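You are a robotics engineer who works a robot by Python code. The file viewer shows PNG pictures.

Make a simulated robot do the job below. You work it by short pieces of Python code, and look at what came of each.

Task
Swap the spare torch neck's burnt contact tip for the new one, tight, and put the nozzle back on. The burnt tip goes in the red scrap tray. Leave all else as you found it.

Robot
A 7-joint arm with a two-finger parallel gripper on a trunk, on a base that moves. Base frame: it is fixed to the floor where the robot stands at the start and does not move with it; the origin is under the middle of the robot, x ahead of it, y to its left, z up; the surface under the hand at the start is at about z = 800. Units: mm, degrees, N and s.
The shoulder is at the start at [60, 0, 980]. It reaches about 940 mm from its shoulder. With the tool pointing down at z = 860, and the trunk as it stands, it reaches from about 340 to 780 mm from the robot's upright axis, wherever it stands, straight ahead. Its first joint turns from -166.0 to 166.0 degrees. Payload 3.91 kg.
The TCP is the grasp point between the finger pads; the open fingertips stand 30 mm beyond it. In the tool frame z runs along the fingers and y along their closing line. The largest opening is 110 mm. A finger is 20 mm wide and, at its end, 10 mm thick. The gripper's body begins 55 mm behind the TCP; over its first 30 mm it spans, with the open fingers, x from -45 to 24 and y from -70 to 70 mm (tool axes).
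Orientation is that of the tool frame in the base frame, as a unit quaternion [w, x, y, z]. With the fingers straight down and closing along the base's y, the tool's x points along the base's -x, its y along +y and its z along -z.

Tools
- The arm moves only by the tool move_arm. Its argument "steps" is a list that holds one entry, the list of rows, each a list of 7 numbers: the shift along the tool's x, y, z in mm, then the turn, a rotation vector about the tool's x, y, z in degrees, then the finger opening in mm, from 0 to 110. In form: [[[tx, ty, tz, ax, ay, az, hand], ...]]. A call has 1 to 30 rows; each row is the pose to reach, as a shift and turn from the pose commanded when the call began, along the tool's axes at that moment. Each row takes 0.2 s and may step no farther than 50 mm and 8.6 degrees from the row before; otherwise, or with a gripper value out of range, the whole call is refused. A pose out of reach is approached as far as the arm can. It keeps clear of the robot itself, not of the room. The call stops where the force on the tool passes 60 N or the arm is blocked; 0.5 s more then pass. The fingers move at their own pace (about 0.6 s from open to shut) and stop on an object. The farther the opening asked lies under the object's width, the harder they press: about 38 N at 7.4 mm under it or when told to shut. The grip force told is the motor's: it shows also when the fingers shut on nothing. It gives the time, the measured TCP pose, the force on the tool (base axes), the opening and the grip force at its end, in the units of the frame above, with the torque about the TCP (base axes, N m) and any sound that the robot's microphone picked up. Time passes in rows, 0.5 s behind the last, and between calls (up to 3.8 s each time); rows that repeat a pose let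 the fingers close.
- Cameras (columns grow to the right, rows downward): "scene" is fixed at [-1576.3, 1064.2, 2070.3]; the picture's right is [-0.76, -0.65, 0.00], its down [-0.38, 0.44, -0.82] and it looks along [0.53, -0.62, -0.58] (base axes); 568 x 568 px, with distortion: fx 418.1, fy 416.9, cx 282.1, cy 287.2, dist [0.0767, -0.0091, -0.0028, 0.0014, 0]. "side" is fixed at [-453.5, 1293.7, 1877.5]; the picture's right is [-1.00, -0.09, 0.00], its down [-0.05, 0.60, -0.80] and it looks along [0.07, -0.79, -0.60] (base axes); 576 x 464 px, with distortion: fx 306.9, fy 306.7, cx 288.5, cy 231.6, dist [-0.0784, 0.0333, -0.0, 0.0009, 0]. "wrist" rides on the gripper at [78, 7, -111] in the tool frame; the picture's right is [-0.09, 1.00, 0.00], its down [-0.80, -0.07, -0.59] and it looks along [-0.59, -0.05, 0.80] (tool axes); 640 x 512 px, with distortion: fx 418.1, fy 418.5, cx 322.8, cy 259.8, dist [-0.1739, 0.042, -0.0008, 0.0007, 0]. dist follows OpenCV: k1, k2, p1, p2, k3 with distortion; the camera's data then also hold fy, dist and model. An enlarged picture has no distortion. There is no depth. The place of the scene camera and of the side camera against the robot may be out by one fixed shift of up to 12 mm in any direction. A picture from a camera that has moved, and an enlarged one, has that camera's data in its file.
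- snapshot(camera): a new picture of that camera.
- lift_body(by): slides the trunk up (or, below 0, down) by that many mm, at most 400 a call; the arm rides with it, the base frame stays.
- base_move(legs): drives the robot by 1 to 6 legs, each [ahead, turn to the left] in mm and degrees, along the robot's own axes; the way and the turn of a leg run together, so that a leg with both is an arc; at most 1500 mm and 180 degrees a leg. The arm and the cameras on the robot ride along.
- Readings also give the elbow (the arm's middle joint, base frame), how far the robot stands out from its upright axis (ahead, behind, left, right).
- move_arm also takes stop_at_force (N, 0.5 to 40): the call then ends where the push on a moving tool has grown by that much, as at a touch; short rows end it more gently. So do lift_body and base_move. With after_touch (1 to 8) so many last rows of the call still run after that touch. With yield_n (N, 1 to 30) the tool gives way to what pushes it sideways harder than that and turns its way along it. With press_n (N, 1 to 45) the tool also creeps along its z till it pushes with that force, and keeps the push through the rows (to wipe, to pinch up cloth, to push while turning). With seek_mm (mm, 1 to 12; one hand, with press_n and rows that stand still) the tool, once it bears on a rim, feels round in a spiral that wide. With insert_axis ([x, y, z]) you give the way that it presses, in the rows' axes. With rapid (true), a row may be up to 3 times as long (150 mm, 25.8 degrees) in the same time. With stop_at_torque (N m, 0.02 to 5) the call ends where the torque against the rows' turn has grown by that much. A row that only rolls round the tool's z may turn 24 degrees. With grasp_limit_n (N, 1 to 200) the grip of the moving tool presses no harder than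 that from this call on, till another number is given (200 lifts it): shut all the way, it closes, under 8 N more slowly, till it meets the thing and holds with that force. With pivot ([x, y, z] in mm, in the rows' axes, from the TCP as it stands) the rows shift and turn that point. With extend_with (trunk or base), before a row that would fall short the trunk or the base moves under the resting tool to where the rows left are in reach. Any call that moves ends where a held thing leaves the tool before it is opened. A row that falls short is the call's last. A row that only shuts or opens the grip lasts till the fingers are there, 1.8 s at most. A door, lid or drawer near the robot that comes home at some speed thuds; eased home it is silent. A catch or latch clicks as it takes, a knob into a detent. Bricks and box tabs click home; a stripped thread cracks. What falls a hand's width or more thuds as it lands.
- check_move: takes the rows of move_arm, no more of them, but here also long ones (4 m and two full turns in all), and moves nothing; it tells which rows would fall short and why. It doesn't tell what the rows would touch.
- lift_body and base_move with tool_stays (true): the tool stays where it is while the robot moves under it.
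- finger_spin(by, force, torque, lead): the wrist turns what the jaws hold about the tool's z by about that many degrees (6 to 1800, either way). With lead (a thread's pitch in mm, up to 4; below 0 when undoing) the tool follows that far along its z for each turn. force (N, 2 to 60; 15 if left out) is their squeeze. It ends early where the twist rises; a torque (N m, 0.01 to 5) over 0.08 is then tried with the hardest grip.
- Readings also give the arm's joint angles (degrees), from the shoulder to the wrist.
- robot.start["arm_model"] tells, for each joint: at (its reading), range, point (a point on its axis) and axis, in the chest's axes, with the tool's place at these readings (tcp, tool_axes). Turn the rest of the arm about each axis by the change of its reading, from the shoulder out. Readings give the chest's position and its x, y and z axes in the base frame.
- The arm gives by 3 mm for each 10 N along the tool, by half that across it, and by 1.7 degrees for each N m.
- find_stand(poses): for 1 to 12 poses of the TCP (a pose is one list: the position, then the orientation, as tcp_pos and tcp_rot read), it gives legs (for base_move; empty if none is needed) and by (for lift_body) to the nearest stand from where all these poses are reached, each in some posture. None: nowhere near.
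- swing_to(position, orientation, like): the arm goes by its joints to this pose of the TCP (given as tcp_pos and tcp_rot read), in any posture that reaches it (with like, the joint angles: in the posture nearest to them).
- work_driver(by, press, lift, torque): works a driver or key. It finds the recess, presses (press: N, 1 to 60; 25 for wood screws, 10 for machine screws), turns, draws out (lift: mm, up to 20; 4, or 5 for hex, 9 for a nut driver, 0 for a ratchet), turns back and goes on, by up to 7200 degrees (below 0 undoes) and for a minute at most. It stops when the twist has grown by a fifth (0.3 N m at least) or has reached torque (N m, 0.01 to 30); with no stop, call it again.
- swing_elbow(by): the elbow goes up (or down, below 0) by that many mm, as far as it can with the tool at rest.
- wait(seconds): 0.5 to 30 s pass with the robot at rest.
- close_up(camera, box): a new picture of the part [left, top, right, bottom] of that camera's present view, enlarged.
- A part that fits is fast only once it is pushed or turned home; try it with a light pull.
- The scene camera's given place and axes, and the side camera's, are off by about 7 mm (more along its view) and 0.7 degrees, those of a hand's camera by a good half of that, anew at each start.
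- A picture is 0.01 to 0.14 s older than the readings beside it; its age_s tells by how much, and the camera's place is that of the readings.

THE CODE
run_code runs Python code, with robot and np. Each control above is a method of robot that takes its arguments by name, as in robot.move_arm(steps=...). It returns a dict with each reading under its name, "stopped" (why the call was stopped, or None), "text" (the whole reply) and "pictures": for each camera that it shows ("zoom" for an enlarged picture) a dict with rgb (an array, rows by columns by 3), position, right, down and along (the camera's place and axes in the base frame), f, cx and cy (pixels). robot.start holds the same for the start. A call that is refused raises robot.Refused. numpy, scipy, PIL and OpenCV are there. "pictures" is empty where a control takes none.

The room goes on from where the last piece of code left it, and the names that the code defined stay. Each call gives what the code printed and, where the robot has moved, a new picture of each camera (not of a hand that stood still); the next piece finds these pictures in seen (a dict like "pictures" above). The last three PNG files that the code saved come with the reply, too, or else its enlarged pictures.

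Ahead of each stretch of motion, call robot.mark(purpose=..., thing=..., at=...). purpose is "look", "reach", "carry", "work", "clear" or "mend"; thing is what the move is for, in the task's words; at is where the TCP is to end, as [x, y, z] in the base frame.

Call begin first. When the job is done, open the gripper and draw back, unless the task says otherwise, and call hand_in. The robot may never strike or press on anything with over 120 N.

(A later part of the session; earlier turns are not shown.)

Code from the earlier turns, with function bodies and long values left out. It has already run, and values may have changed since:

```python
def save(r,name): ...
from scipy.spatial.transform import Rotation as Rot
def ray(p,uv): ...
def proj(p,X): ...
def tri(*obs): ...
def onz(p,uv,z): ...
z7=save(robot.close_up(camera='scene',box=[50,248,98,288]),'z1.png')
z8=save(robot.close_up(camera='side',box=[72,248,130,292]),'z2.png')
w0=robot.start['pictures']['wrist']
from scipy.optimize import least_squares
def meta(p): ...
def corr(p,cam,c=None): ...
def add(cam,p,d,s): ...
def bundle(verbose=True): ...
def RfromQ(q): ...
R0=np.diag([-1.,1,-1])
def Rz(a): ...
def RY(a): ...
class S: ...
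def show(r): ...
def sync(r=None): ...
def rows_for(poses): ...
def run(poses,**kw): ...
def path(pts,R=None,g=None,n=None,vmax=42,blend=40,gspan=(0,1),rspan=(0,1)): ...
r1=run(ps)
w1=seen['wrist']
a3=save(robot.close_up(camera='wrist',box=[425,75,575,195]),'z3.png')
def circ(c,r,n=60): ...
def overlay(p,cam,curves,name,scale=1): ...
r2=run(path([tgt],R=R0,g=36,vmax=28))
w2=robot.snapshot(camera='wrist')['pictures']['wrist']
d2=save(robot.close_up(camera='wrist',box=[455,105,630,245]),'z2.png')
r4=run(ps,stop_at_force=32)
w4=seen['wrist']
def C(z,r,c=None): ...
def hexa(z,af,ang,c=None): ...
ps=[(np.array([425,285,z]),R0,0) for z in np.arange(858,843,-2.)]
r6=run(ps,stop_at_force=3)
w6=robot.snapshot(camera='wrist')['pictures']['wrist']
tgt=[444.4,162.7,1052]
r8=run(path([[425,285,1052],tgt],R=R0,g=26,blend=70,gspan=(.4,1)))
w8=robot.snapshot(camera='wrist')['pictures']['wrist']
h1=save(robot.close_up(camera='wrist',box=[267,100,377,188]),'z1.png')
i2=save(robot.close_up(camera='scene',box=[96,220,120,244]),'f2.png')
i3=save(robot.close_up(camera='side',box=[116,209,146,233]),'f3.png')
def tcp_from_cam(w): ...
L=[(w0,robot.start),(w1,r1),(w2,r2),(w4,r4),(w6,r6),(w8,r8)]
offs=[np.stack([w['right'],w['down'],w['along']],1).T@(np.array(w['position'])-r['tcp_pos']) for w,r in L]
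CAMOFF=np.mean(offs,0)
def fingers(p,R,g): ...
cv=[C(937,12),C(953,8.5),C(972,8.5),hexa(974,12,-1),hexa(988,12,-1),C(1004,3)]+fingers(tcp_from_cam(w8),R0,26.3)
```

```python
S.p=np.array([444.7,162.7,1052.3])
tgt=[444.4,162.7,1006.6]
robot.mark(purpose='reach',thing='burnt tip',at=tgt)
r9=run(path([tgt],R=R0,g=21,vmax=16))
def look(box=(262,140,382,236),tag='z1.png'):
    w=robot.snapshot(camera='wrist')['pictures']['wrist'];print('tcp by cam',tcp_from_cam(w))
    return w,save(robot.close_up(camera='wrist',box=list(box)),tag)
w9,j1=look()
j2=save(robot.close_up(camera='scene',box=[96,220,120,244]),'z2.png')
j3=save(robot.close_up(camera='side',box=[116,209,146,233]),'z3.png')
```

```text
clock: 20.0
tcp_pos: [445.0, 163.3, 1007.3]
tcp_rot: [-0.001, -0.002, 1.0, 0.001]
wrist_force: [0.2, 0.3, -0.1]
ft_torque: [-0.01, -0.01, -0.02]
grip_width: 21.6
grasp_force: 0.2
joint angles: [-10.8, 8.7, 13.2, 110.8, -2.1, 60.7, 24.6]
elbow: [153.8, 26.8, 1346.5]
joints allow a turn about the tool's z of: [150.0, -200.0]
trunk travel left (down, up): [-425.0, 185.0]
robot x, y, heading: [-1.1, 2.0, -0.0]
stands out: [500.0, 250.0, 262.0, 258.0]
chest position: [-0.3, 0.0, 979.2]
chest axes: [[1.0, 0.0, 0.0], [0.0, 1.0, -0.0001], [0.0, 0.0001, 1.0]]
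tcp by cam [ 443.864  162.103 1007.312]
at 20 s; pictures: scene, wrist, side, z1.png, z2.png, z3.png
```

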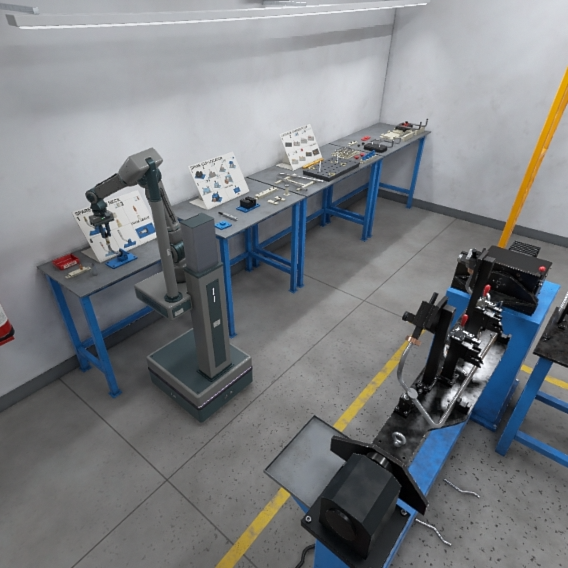

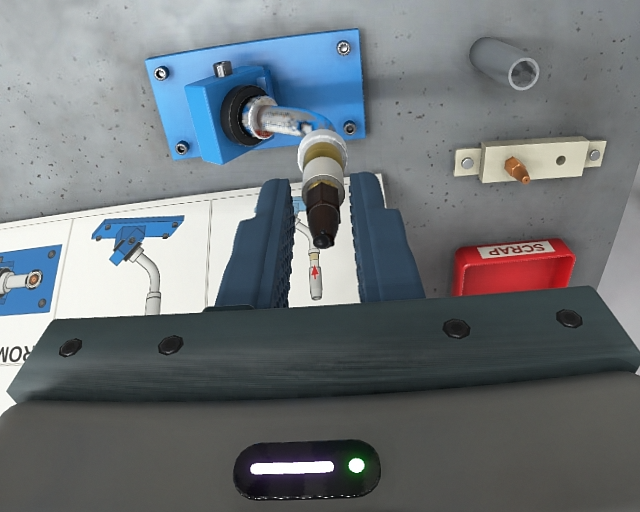

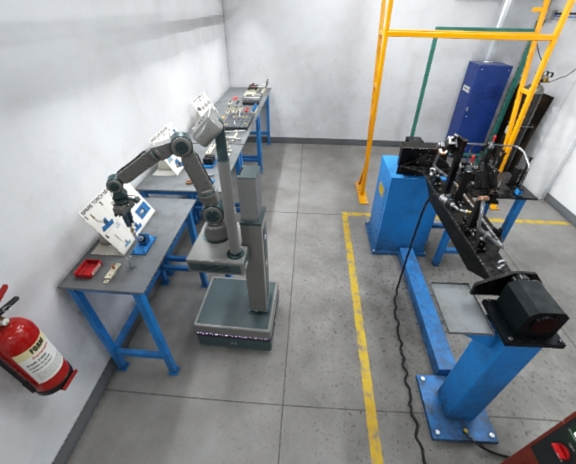

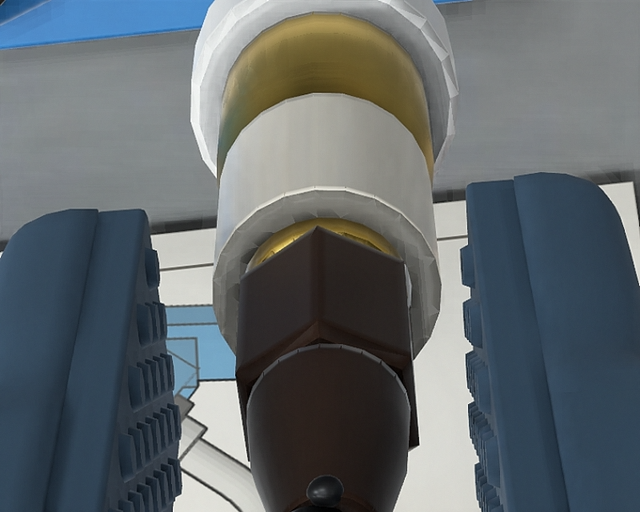

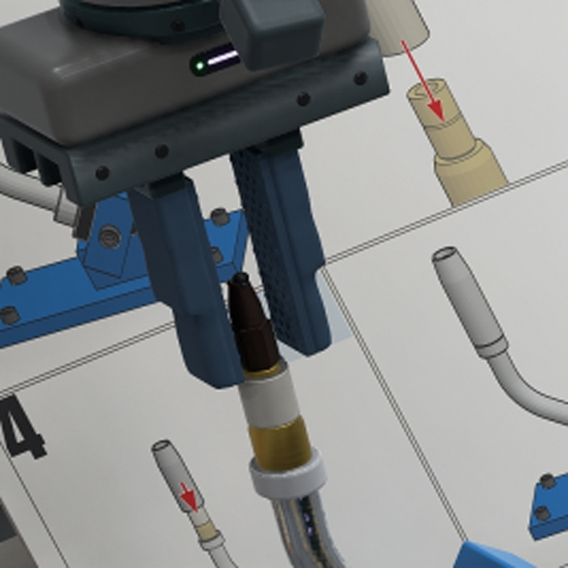

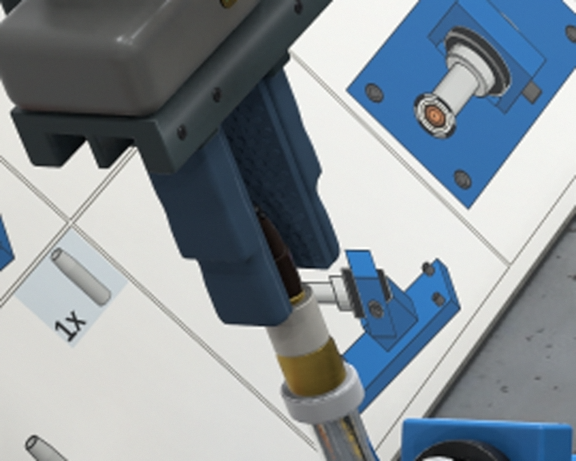

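```python
L.append((w9,r9))
As=[RfromQ(r['tcp_rot']).T@np.stack([w['right'],w['down'],w['along']],1) for w,r in L]
ATOOL=Rot.from_matrix(np.array(As)).mean().as_matrix()
PTOOL=ATOOL@CAMOFF
print(ATOOL,PTOOL)
def toolpic(p):
    # the picture's camera, in a frame at the TCP with the axes that the base has when the tool is at R0
    q=dict(p);B=R0@ATOOL;q['right'],q['down'],q['along']=B.T;q['position']=R0@PTOOL;return q
def hexpts(x,y,z0,ang,af=12,h=14):
    b=hexa(z0,af,ang,[x,y]);t=hexa(z0+h,af,ang,[x,y]);return b,t
def fithex(p,obs,x0,af=12,h=14,zprior=None):
    q=corr(toolpic(p),'wrist')
    def f(v):
        b,t=hexpts(*v,af=af,h=h)
        r=[proj(q,(b if k[0]=='b' else t)[int(k[1])])[0]-uv for k,uv in obs.items()]
        if zprior: r.append([(v[2]-zprior[0])/zprior[1]])
        return np.concatenate(r)
    s=least_squares(f,x0);print('hex in hand',s.x,'rms',np.sqrt(np.mean(s.fun**2)));return s.x
ob={'b3':(318,227),'b4':(245,271),'b2':(405,262),'t3':(319,322),'t4':(236,365),'t2':(413,358),'t1':(419,446)}
v=fithex(j1,ob,[0,0,-33,0]);v=fithex(j1,ob,[0,0,-33,0],zprior=(-32.8,.2))
b,t=hexpts(*v)
overlay(toolpic(j1),'wrist',[b,t,C(-35,8.7,v[:2])]+fingers(np.zeros(3),R0,21.3),'z1.png',1.5)
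```

```text
[[-0.086 -0.801 -0.592]
 [ 0.996 -0.069 -0.051]
 [ 0.    -0.594  0.804]] [  78.428    7.552 -111.107]
hex in hand [  0.376   0.688 -33.05   -0.97 ] rms 2.2181496694155607
hex in hand [  0.259   0.695 -32.833  -0.968] rms 2.1461080977762874
at 20 s; pictures: z1.png
```

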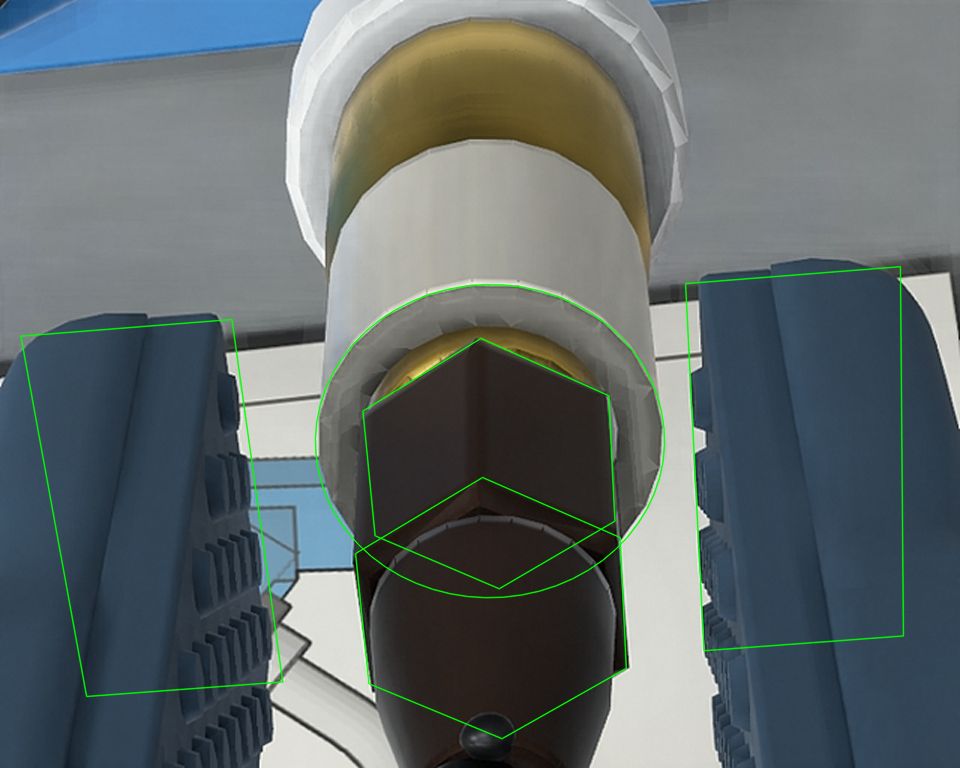

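```python
p=S.p+[0.2,0.6,-0.5]
robot.mark(purpose='reach',thing='burnt tip',at=p.tolist())
r10=run([(p,R0,17),(p,R0,0),(p,R0,0),(p,R0,0)])
w10,k1=look(tag='z1.png')
TIPP=p.copy()
robot.mark(purpose='work',thing='burnt tip',at=p.tolist())
angs=[1,2,3,4,5,6,8,10,13,16,20,25,30,36,42,48,54,60]
r11=run([(p+[0,0,a/360],RY(a),0) for a in angs],stop_at_torque=0.25)
w11,k2=look(tag='z2.png')
```

```text
clock: 21.2
tcp_pos: [444.6, 162.7, 1005.8]
tcp_rot: [0.0, -0.002, 1.0, 0.001]
wrist_force: [0.4, -0.2, -0.1]
mean force: [-0.13, 0.06, 0.35]
ft_torque: [-0.01, -0.01, 0.01]
grip_width: 12.0
grasp_force: 37.8
joint angles: [-10.9, 8.8, 13.2, 110.8, -2.1, 60.7, 24.7]
elbow: [153.8, 26.8, 1346.5]
joints allow a turn about the tool's z of: [150.0, -200.0]
trunk travel left (down, up): [-425.0, 185.0]
robot x, y, heading: [-1.1, 2.0, -0.0]
stands out: [500.0, 250.0, 262.0, 258.0]
chest position: [-0.3, 0.0, 979.2]
chest axes: [[1.0, 0.0, 0.0], [0.0, 1.0, -0.0001], [0.0, 0.0001, 1.0]]
tcp by cam [ 444.322  161.522 1007.198]
clock: 26.0
tcp_pos: [444.4, 163.1, 1006.0]
tcp_rot: [-0.001, -0.502, 0.865, 0.001]
wrist_force: [-1.6, 1.2, -0.1]
ft_torque: [0.02, 0.03, 0.02]
grip_width: 12.0
grasp_force: 37.9
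joint angles: [-6.0, 9.1, 18.7, 110.6, -3.2, 61.0, -34.2]
elbow: [155.9, 22.8, 1348.5]
joints allow a turn about the tool's z of: [210.0, -140.0]
trunk travel left (down, up): [-425.0, 185.0]
robot x, y, heading: [-1.1, 2.0, -0.0]
stands out: [505.0, 250.0, 262.0, 258.0]
chest position: [-0.5, 0.2, 979.2]
chest axes: [[1.0, 0.0001, 0.0002], [-0.0001, 1.0, -0.0003], [-0.0002, 0.0003, 1.0]]
tcp by cam [ 444.997  162.793 1006.844]
at 26 s; pictures: scene, wrist, side, z1.png, z2.png
```

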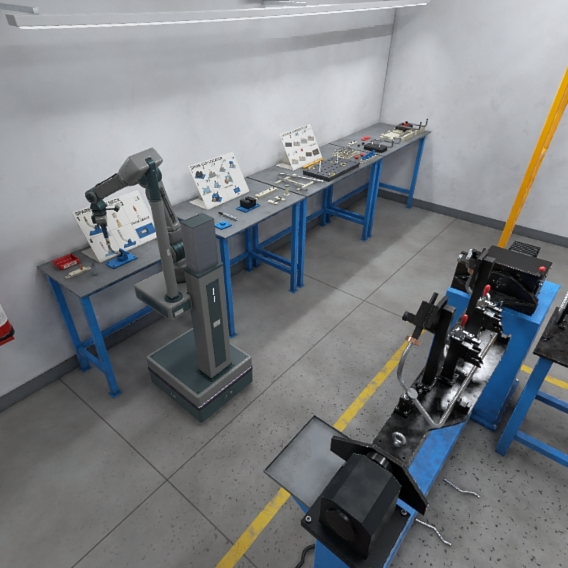

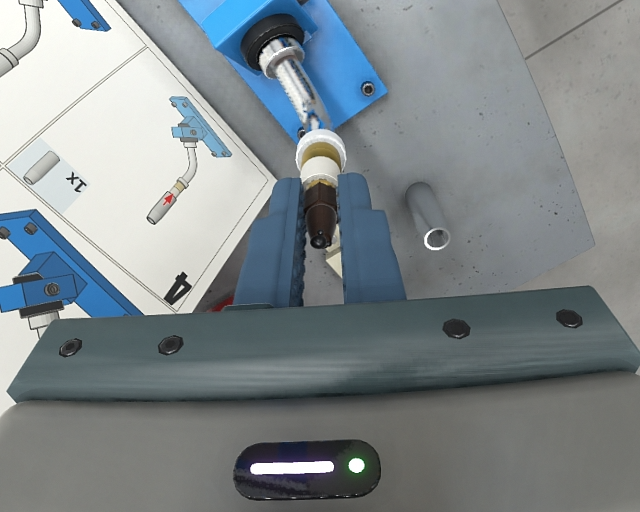

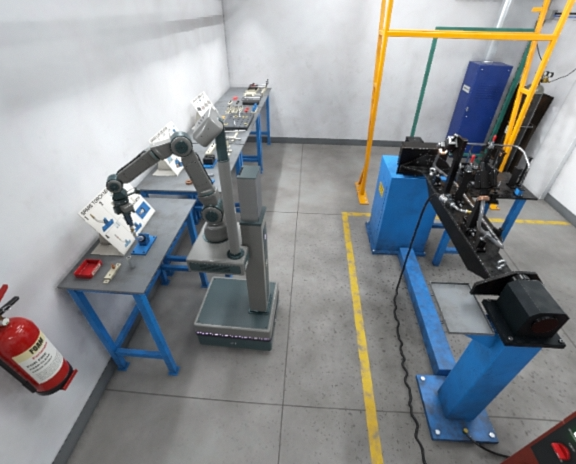

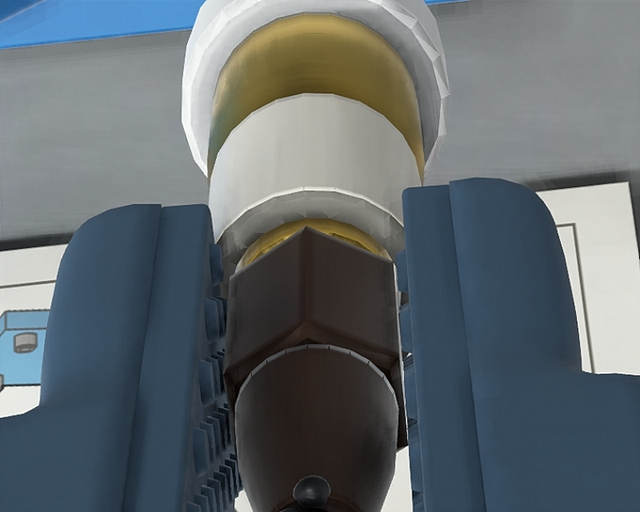

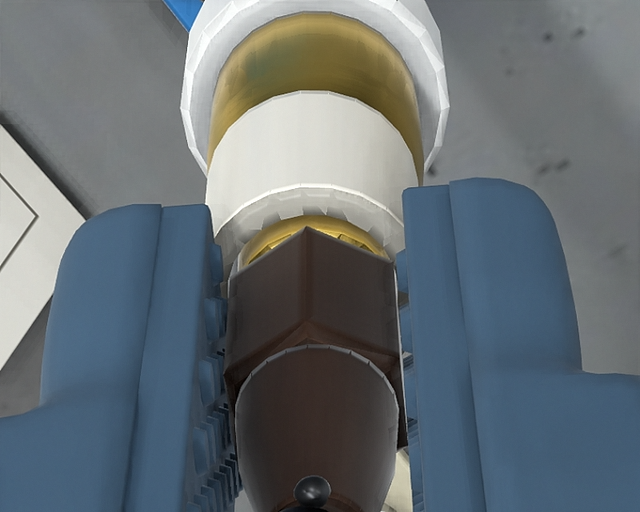

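```python
q=corr(d2,'wrist');print('holder hole dia',np.linalg.norm(onz(q,(391,255),809)-onz(q,(428,249),809)))
robot.mark(purpose='work',thing='burnt tip',at=(TIPP+[0,0,5]).tolist())
r12=show(robot.finger_spin(by=-1800,force=20,lead=-1.0));sync()
w12,k3=look(tag='z1.png')
k4=save(robot.close_up(camera='scene',box=[96,220,120,244]),'z2.png')
k5=save(robot.close_up(camera='side',box=[116,209,146,233]),'z3.png')
```

```text
holder hole dia 8.648353398114947
clock: 92.2
tcp_pos: [443.3, 164.1, 1010.0]
tcp_rot: [0.004, 1.0, 0.007, 0.003]
wrist_force: [-0.3, 0.6, 0.7]
mean force: [-0.12, -0.02, 0.17]
ft_torque: [0.01, 0.01, 0.0]
grip_width: 21.9
grasp_force: 0.1
joint angles: [1.9, 9.1, 27.9, 110.6, -5.4, 61.3, -152.5]
elbow: [148.9, 17.2, 1349.4]
trunk travel left (down, up): [-425.0, 185.0]
robot x, y, heading: [-1.1, 2.0, -0.0]
stands out: [546.0, 250.0, 262.0, 258.0]
chest position: [-0.3, 0.0, 979.2]
chest axes: [[1.0, 0.0, 0.0], [0.0, 1.0, -0.0001], [0.0, 0.0001, 1.0]]
fingers rolled: -1020.0
strokes: 7
tcp by cam [ 443.575  164.198 1012.287]
at 92 s; pictures: scene, wrist, side, z1.png, z2.png, z3.png
```

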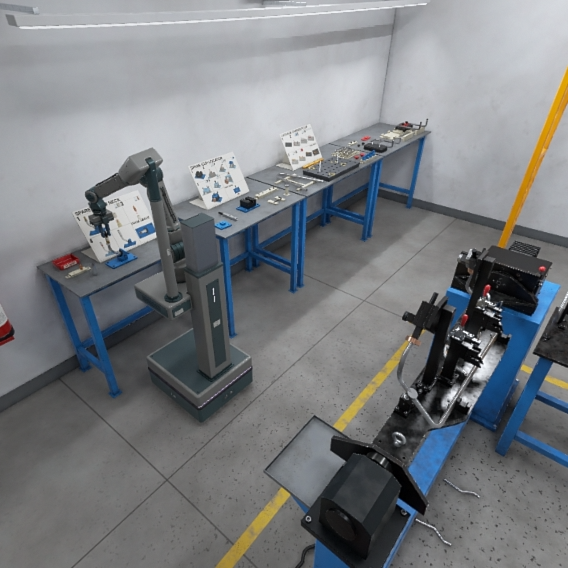

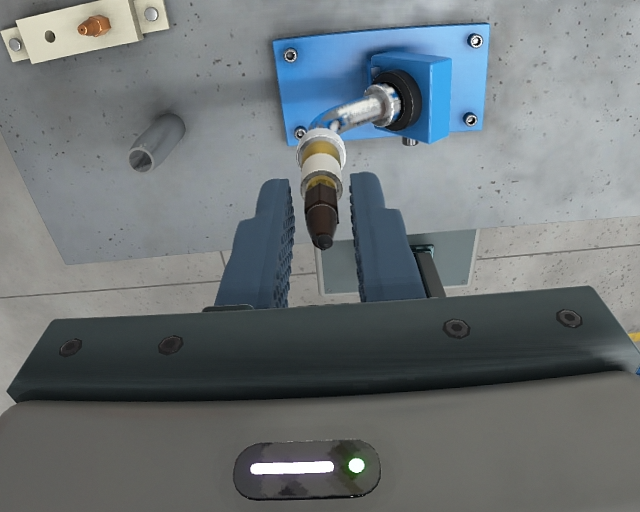

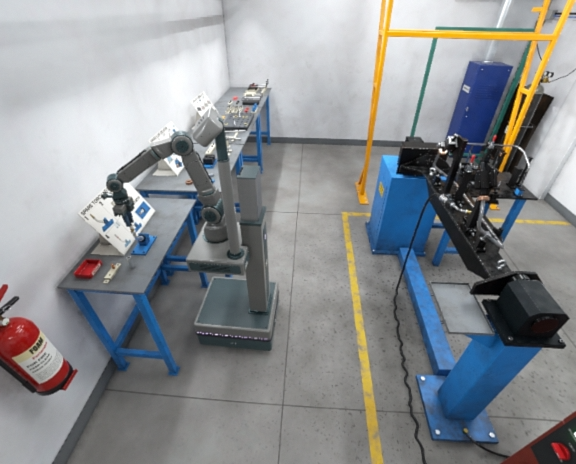

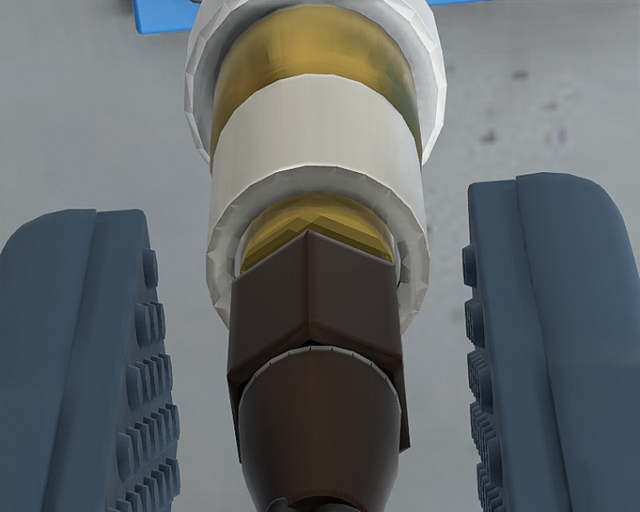

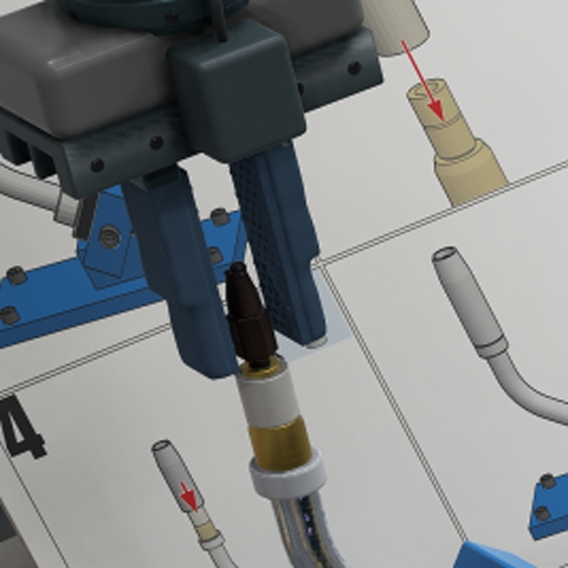

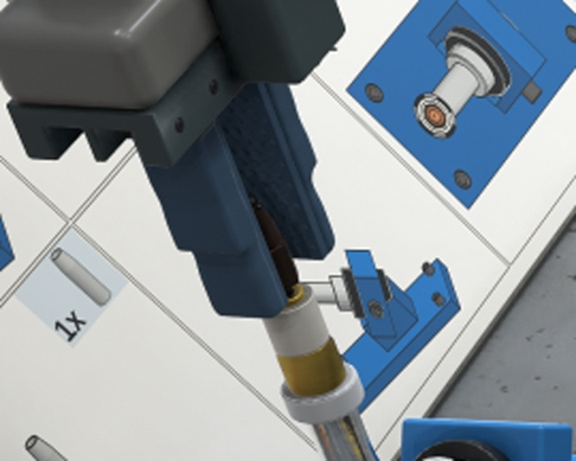

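```python
robot.mark(purpose='work',thing='burnt tip',at=(TIPP+[0,0,8]).tolist())
r13=show(robot.finger_spin(by=-1440,force=20,lead=-1.25));sync()
w13,k3=look(tag='z1.png')
k4=save(robot.close_up(camera='scene',box=[96,220,120,244]),'z2.png')
k5=save(robot.close_up(camera='side',box=[116,209,146,233]),'z3.png')
```

```text
clock: 118.6
tcp_pos: [443.4, 162.8, 1016.7]
tcp_rot: [0.001, 1.0, 0.004, 0.003]
wrist_force: [-0.3, -0.3, -0.4]
ft_torque: [-0.01, 0.01, 0.02]
grip_width: 12.5
grasp_force: 19.4
joint angles: [1.3, 8.5, 26.9, 110.2, -4.6, 62.1, -153.0]
elbow: [148.7, 15.8, 1354.7]
trunk travel left (down, up): [-425.0, 185.0]
robot x, y, heading: [-1.1, 2.0, -0.0]
stands out: [545.0, 250.0, 262.0, 258.0]
chest position: [-0.3, 0.0, 979.2]
chest axes: [[1.0, 0.0, 0.0], [0.0, 1.0, -0.0001], [0.0, 0.0001, 1.0]]
fingers rolled: -360.0
strokes: 3
stopped: it has come off its thread and is still held
tcp by cam [ 441.528  163.598 1017.175]
at 119 s; pictures: scene, wrist, side, z1.png, z2.png, z3.png
```

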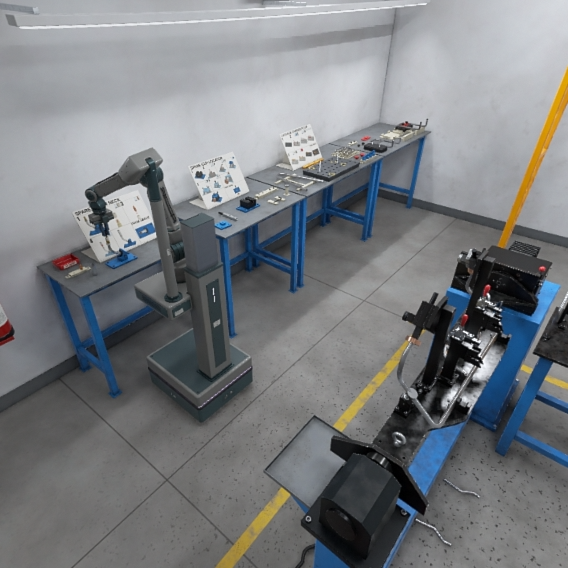

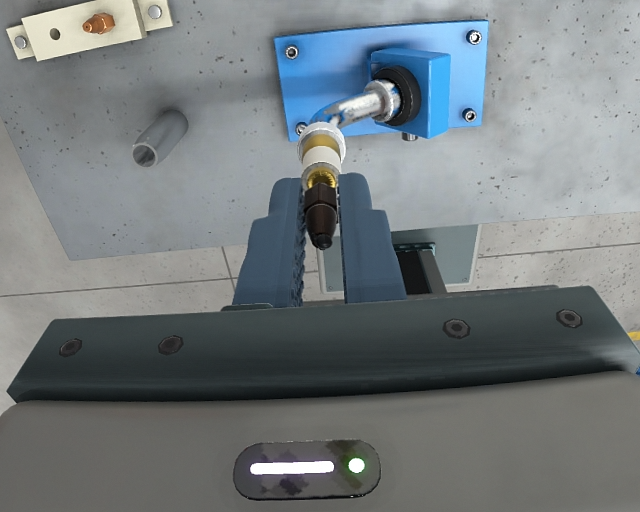

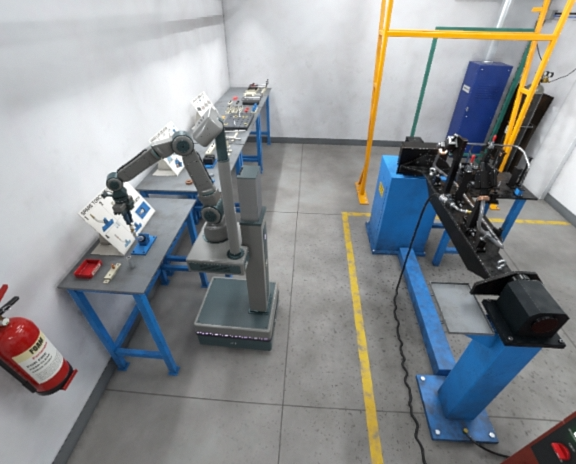

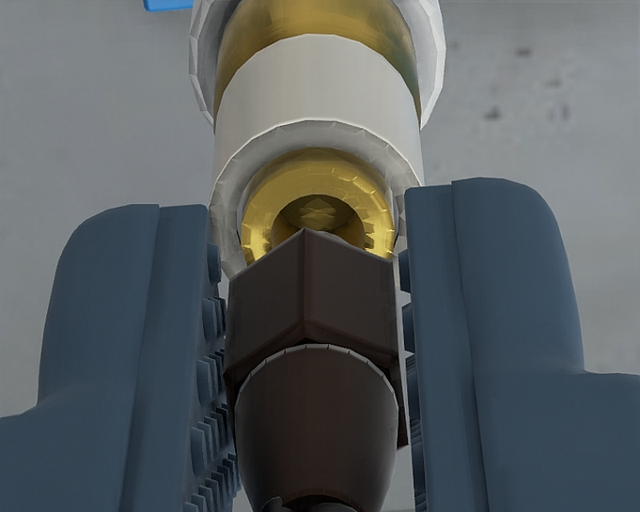

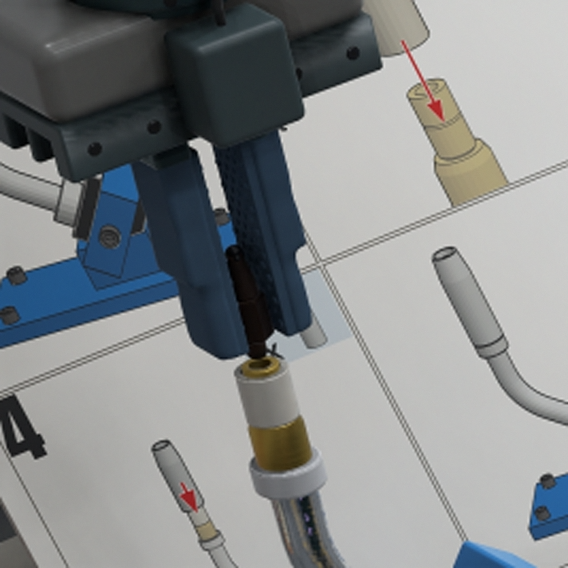

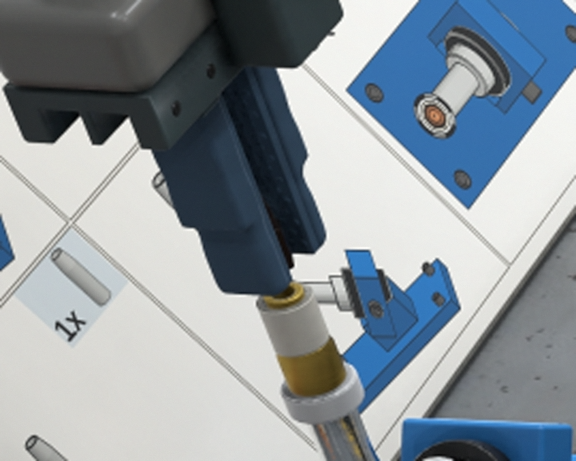

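```python
REF_OFF=(w13,k3,r13)
for a,b in [((26,207),(19,267)),((115,266),(180,278)),((336,166),(285,131)),((241,113),(140,127))]:
    print('tray',tri((corr(z7,'scene'),a),(corr(z8,'side'),b)))
for uv in [(441,209),(538,201),(546,220),(533,277),(442,285)]: print(onz(corr(w4,'wrist'),uv,828))
def fithexw(obsl,x0,zp=None):
    def f(v):
        b,t=hexpts(*v);r=[]
        for p,obs in obsl:
            q=corr(p,'wrist')
            for k,uv in obs.items():
                X=np.array([v[0],v[1],v[2]+30]) if k=='top' else (b if k[0]=='b' else t)[int(k[1])]
                r.append(proj(q,X)[0]-uv)
        if zp: r.append([(v[2]-zp[0])/zp[1]])
        return np.concatenate(r)
    s=least_squares(f,x0);print('hex',s.x,'rms',np.sqrt(np.mean(s.fun**2)));return s.x
oa={'b3':(237,239),'b4':(211,256),'b5':(207,281),'t3':(256,261),'t4':(229,277),'t5':(226,302),'t2':(277,272),'top':(273,309)}
od={'b3':(233,247),'b4':(204,263),'b5':(199,288),'t3':(256,273),'t4':(229,290),'t5':(224,314),'t2':(280,283),'top':(280,328)}
vn=fithexw([(a3,oa),(d2,od)],[510,312,811,0])
b,t=hexpts(*vn)
overlay(a3,'wrist',[b,t],'z1.png',1.5);overlay(d2,'wrist',[b,t],'z2.png',1.5)
m1=save(robot.close_up(camera='wrist',box=[0,0,180,144]),'m1.png')
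overlay(m1,'wrist',[b,t],'z3.png',1.5)
```

```text
tray (array([676.348, 385.57 , 827.642]), [0.78, 0.78])
tray (array([587.168, 386.863, 831.993]), [0.94, 0.94])
tray (array([599.268, 277.634, 829.689]), [0.06, 0.06])
tray (array([678.563, 282.455, 829.502]), [0.46, 0.46])
[580.056 269.965 828.   ]
[577.552 371.497 828.   ]
[601.114 385.653 828.   ]
[678.366 388.059 828.   ]
[679.722 279.574 828.   ]
hex [510.557 312.378 813.304   0.891] rms 1.2607975640501132
at 119 s; pictures: z2.png, m1.png, z3.png
```

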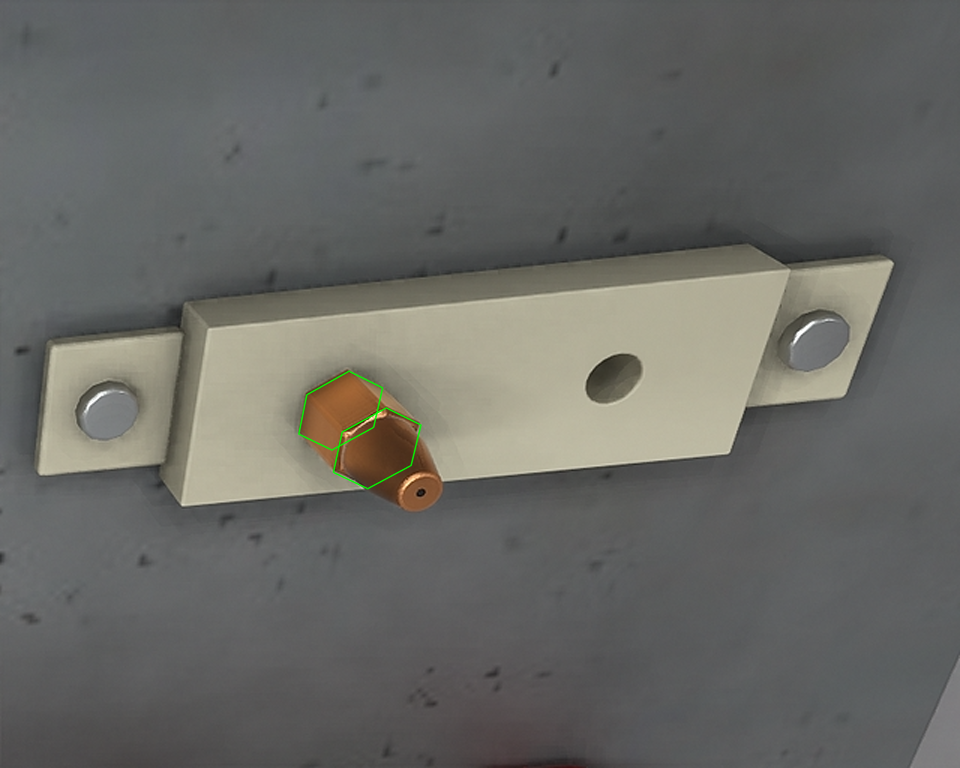

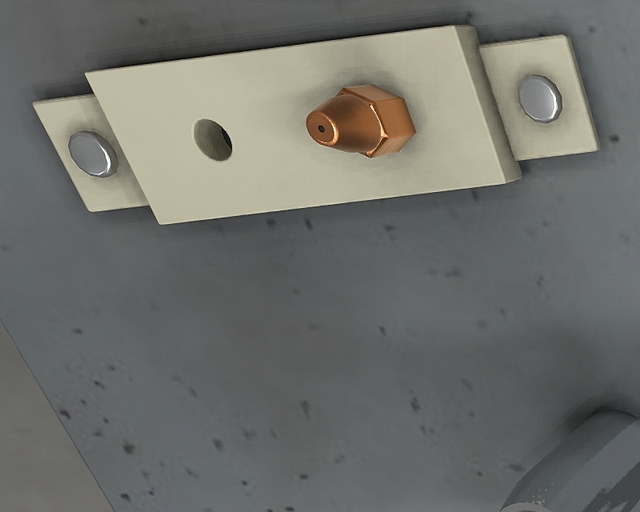

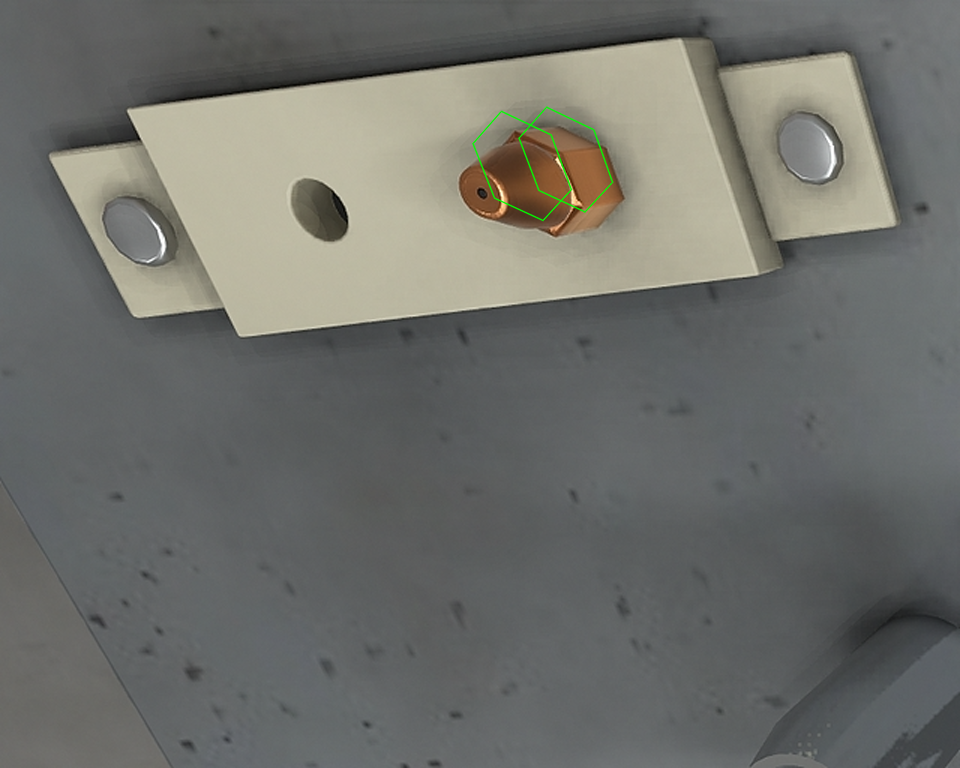

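```python
add('wrist',m1,{'ttop':(321,128),'hole':(213,140),'r1':(89,153),'r2':(538,99)},2)
m2=save(robot.close_up(camera='wrist',box=[265,5,500,193]),'z1.png')
sc=robot.snapshot(camera='scene')['pictures']['scene'];sd=robot.snapshot(camera='side')['pictures']['side']
m3=save(robot.close_up(camera='scene',box=[0,240,180,420]),'z2.png')
m4=save(robot.close_up(camera='side',box=[30,230,230,464]),'z3.png')
```

```text
at 119 s; pictures: z1.png, z2.png, z3.png
```

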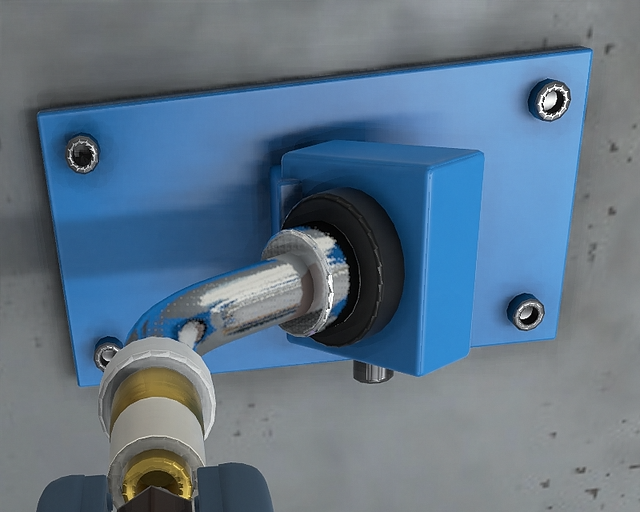

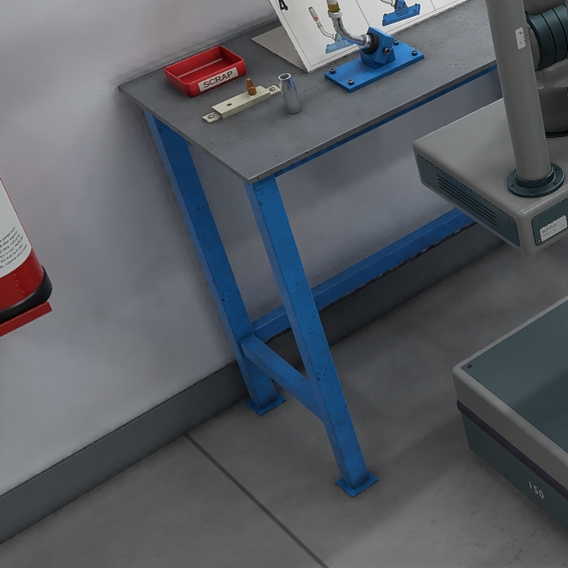

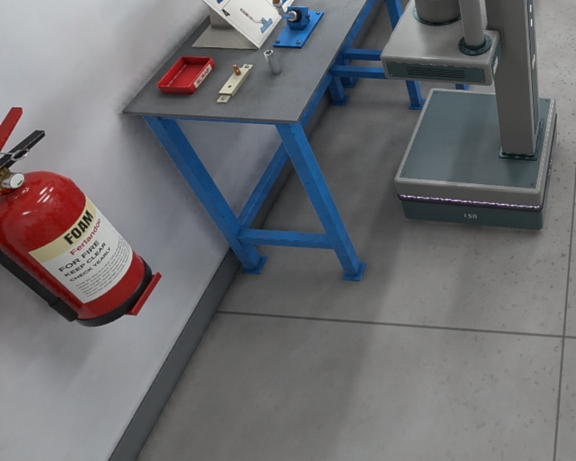

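```python
add('wrist',m2,{'bFF':(82,156),'bFB':(551,102),'bNB':(525,314),'bNF':(108,355)},2)
bundle()
print('wall',onz(corr(m3,'scene'),(185,433),0),onz(corr(m4,'side'),(218,312),0))
print('bench corner',tri((corr(m3,'scene'),(118,86)),(corr(m4,'side'),(123,111))))
print(S.p,S.R)
ps=path([[444,163,1048],[625,334,985],[625,334,850]],R=RY(180),g=0,blend=50)
print(len(ps),robot.check_move(steps=[rows_for(ps)])['text'])
```

```text
scene [-0.141  0.121 -0.147  2.258  0.984 -7.494] [0.157 0.163 0.141 7.012 7.131 5.784]
side [-0.606 -0.035 -0.3   -1.668  3.1   -2.465] [0.184 0.197 0.149 6.002 6.583 4.006]
wrist [ 0.114  0.379  0.017 -1.257  2.253 -0.064] [0.081 0.058 0.059 0.353 0.386 0.645]
bFB [474.987  50.945 814.43 ] [0.323 0.346 0.997]
bFF [471.476 181.876 815.697] [0.35  0.289 1.192]
bNB [417.179  49.388 813.903] [0.298 0.352 0.945]
bNF [414.128 180.454 814.918] [0.258 0.288 0.946]
cBL [516.071 205.743 803.379] [0.904 0.557 1.979]
cBR [ 532.118 -214.317  800.163] [3.069 2.278 5.31 ]
cTL [ 668.212  209.092 1062.342] [6.224 4.023 3.824]
cTR [ 677.76  -207.491 1064.069] [7.507 6.258 4.554]
f+in+ [ 390.253  -80.689 1094.598] [0.382 0.42  0.478]
f+in- [ 409.884  -80.839 1094.737] [0.494 0.444 0.48 ]
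f-in+ [ 390.178 -191.392 1094.763] [0.395 0.376 0.463]
f-in- [ 409.645 -191.707 1094.638] [0.527 0.415 0.482]
g+in+ [ 433.126  186.769 1051.933] [0.383 0.318 0.564]
g-in+ [ 433.16   136.176 1052.052] [0.384 0.341 0.573]
g-in- [ 454.262  135.752 1052.727] [0.604 0.383 0.775]
hole [508.251 356.151 811.764] [0.382 0.508 1.041]
ntop [ 443.156  162.804 1009.066] [0.59  0.296 0.927]
r1 [507.399 391.207 806.311] [0.413 0.569 1.048]
r2 [510.21  277.496 806.037] [0.359 0.365 1.087]
set [411.523 101.602 841.57 ] [0.285 0.284 0.926]
ttop [509.456 312.292 842.901] [0.348 0.424 0.947]
wall [743.069 568.023   0.   ] [730.78  567.944   0.   ]
bench corner (array([729.618, 450.485, 801.477]), [0.17, 0.17])
[ 443.4  162.8 1016.7] [[ 1.     0.008  0.006]
 [ 0.008 -1.    -0.002]
 [ 0.006  0.002 -1.   ]]
13 every row is in reach
at 119 s; pictures: scene, wrist, side
```

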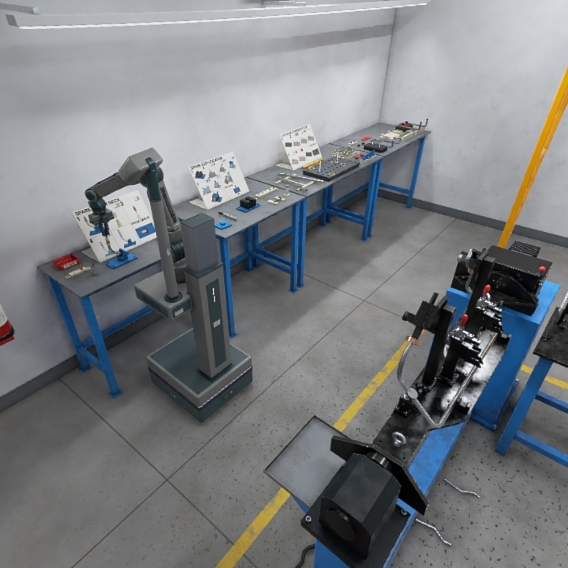

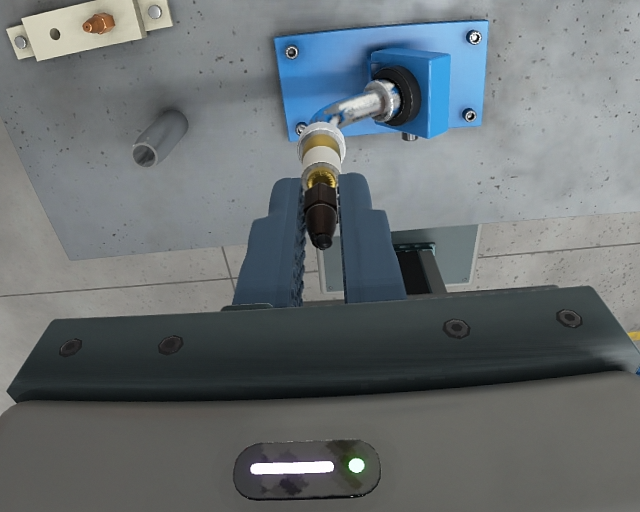

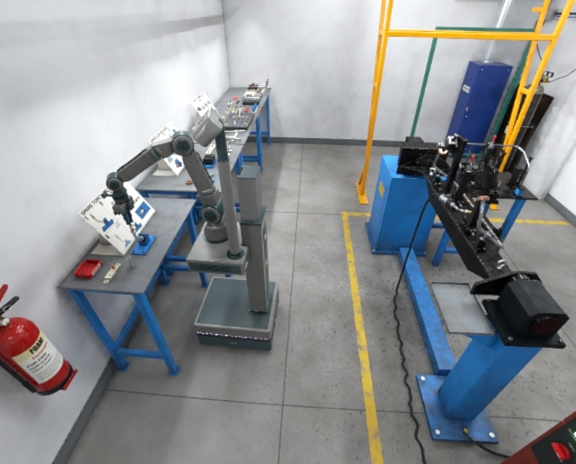

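```python
tgt=[630,333,849]
n=30
ps=path([[443.6,163,1052],[630,333,1000],tgt],R=S.R,g=0,blend=55,n=n)
wv=np.clip(np.minimum(np.arange(1,26),np.arange(25,0,-1))/3,0,1);yaw=180-180*np.cumsum(wv)/wv.sum()
yaw=np.r_[180,yaw,np.zeros(4)]
ps=[(p,RY(a),0) for (p,_,_),a in zip(ps,yaw)]
print(np.array([[*p,a] for (p,_,_),a in zip(ps,yaw)]).round(0))
rows=rows_for(ps);print(np.array(rows)[-6:])
print(robot.check_move(steps=[rows])['text'])
```

```text
[[ 443.  163. 1018.  180.]
 [ 443.  163. 1022.  177.]
 [ 443.  163. 1028.  172.]
 [ 444.  163. 1036.  164.]
 [ 449.  168. 1044.  157.]
 [ 459.  177. 1045.  149.]
 [ 471.  188. 1044.  141.]
 [ 484.  200. 1041.  133.]
 [ 498.  212. 1037.  125.]
 [ 511.  224. 1033.  117.]
 [ 524.  237. 1029.  110.]
 [ 538.  249. 1026.  102.]
 [ 551.  261. 1022.   94.]
 [ 564.  273. 1018.   86.]
 [ 578.  285. 1015.   78.]
 [ 591.  297. 1011.   70.]
 [ 604.  309. 1005.   63.]
 [ 615.  320.  995.   55.]
 [ 624.  327.  981.   47.]
 [ 629.  332.  964.   39.]
 [ 630.  333.  946.   31.]
 [ 630.  333.  927.   23.]
 [ 630.  333.  909.   16.]
 [ 630.  333.  893.    8.]
 [ 630.  333.  880.    3.]
 [ 630.  333.  869.   -0.]
 [ 630.  333.  860.    0.]
 [ 630.  333.  854.    0.]
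 [ 630.  333.  850.    0.]
 [ 630.  333.  849.    0.]]
[[ 187.131 -168.98   137.938   -0.529   -0.19   177.849    0.   ]
 [ 187.065 -169.002  148.963    0.539    0.18  -179.541    0.   ]
 [ 187.014 -169.02   157.53     0.539    0.18  -179.541    0.   ]
 [ 186.977 -169.032  163.639    0.539    0.18  -179.541    0.   ]
 [ 186.956 -169.04   167.289    0.539    0.18  -179.541    0.   ]
 [ 186.948 -169.042  168.481    0.539    0.18  -179.541    0.   ]]
would fall short: row 26, 27, 28, 29, 30 (row 26: joint 7 at its end (1 is at the shoulder); short by 4.0 mm and 125.0 degrees; another posture of the arm reaches the last pose; with extend_with the robot looks for a place from which the rows are in reach)
at 119 s; pictures: scene, wrist, side
```

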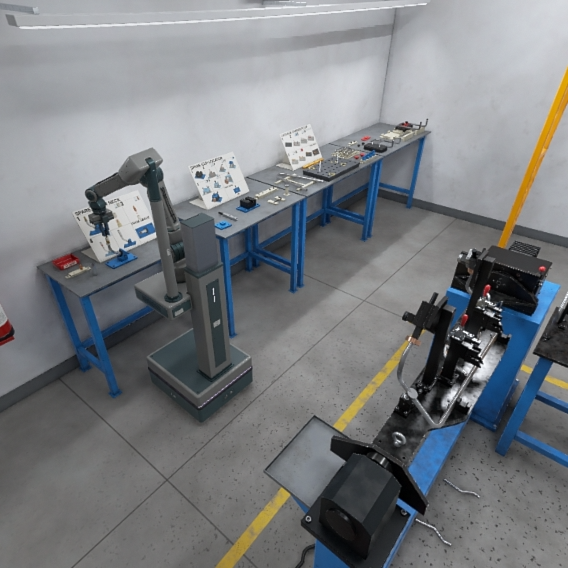

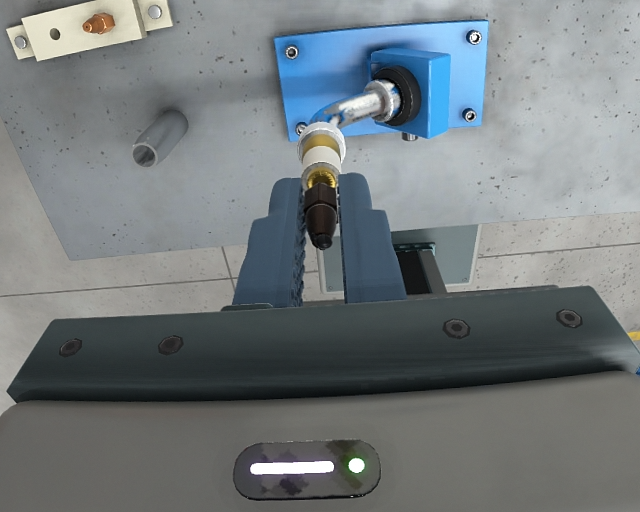

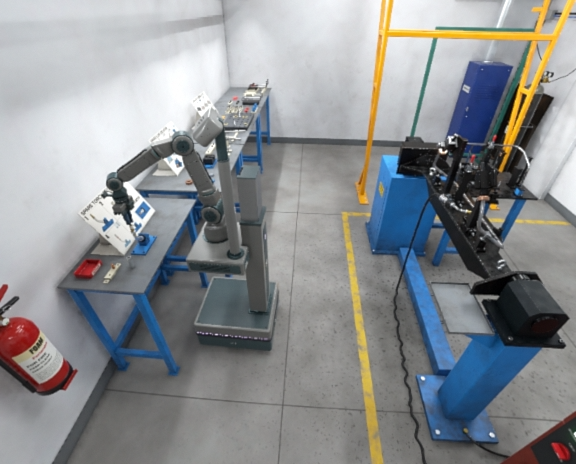

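```python
yaw=np.r_[180,180-178.5*np.cumsum(wv)/wv.sum(),np.full(4,1.5)]
ps=[(p,RY(a),0) for (p,_,_),a in zip(ps,yaw)]
c=robot.check_move(steps=[rows_for(ps)])['text'];print(c)
if 'every row' in c:
    robot.mark(purpose='carry',thing='burnt tip',at=tgt)
    r14=run(ps)
    w14,n1=look(box=(200,100,440,292))
    n2=save(robot.close_up(camera='scene',box=[45,240,95,290]),'z2.png')
    n3=save(robot.close_up(camera='side',box=[60,240,120,288]),'z3.png')
```

```text
every row is in reach
clock: 124.9
tcp_pos: [629.1, 334.4, 849.1]
tcp_rot: [0.0, -0.015, 1.0, 0.0]
wrist_force: [-0.5, -0.3, -0.2]
ft_torque: [0.01, 0.04, 0.02]
grip_width: 12.2
grasp_force: 38.5
joint angles: [-31.8, 53.8, -2.9, 62.3, 2.7, 63.9, 27.1]
elbow: [340.3, 172.1, 1174.0]
joints allow a turn about the tool's z of: [160.0, -220.0]
trunk travel left (down, up): [-425.0, 185.0]
robot x, y, heading: [-1.1, 2.0, -0.0]
stands out: [684.0, 250.0, 391.0, 258.0]
chest position: [-0.2, 0.1, 979.2]
chest axes: [[1.0, 0.0, -0.0001], [0.0, 1.0, -0.0002], [0.0001, 0.0002, 1.0]]
tcp by cam [629.34  333.208 849.905]
at 125 s; pictures: scene, wrist, side, z1.png, z2.png, z3.png
```

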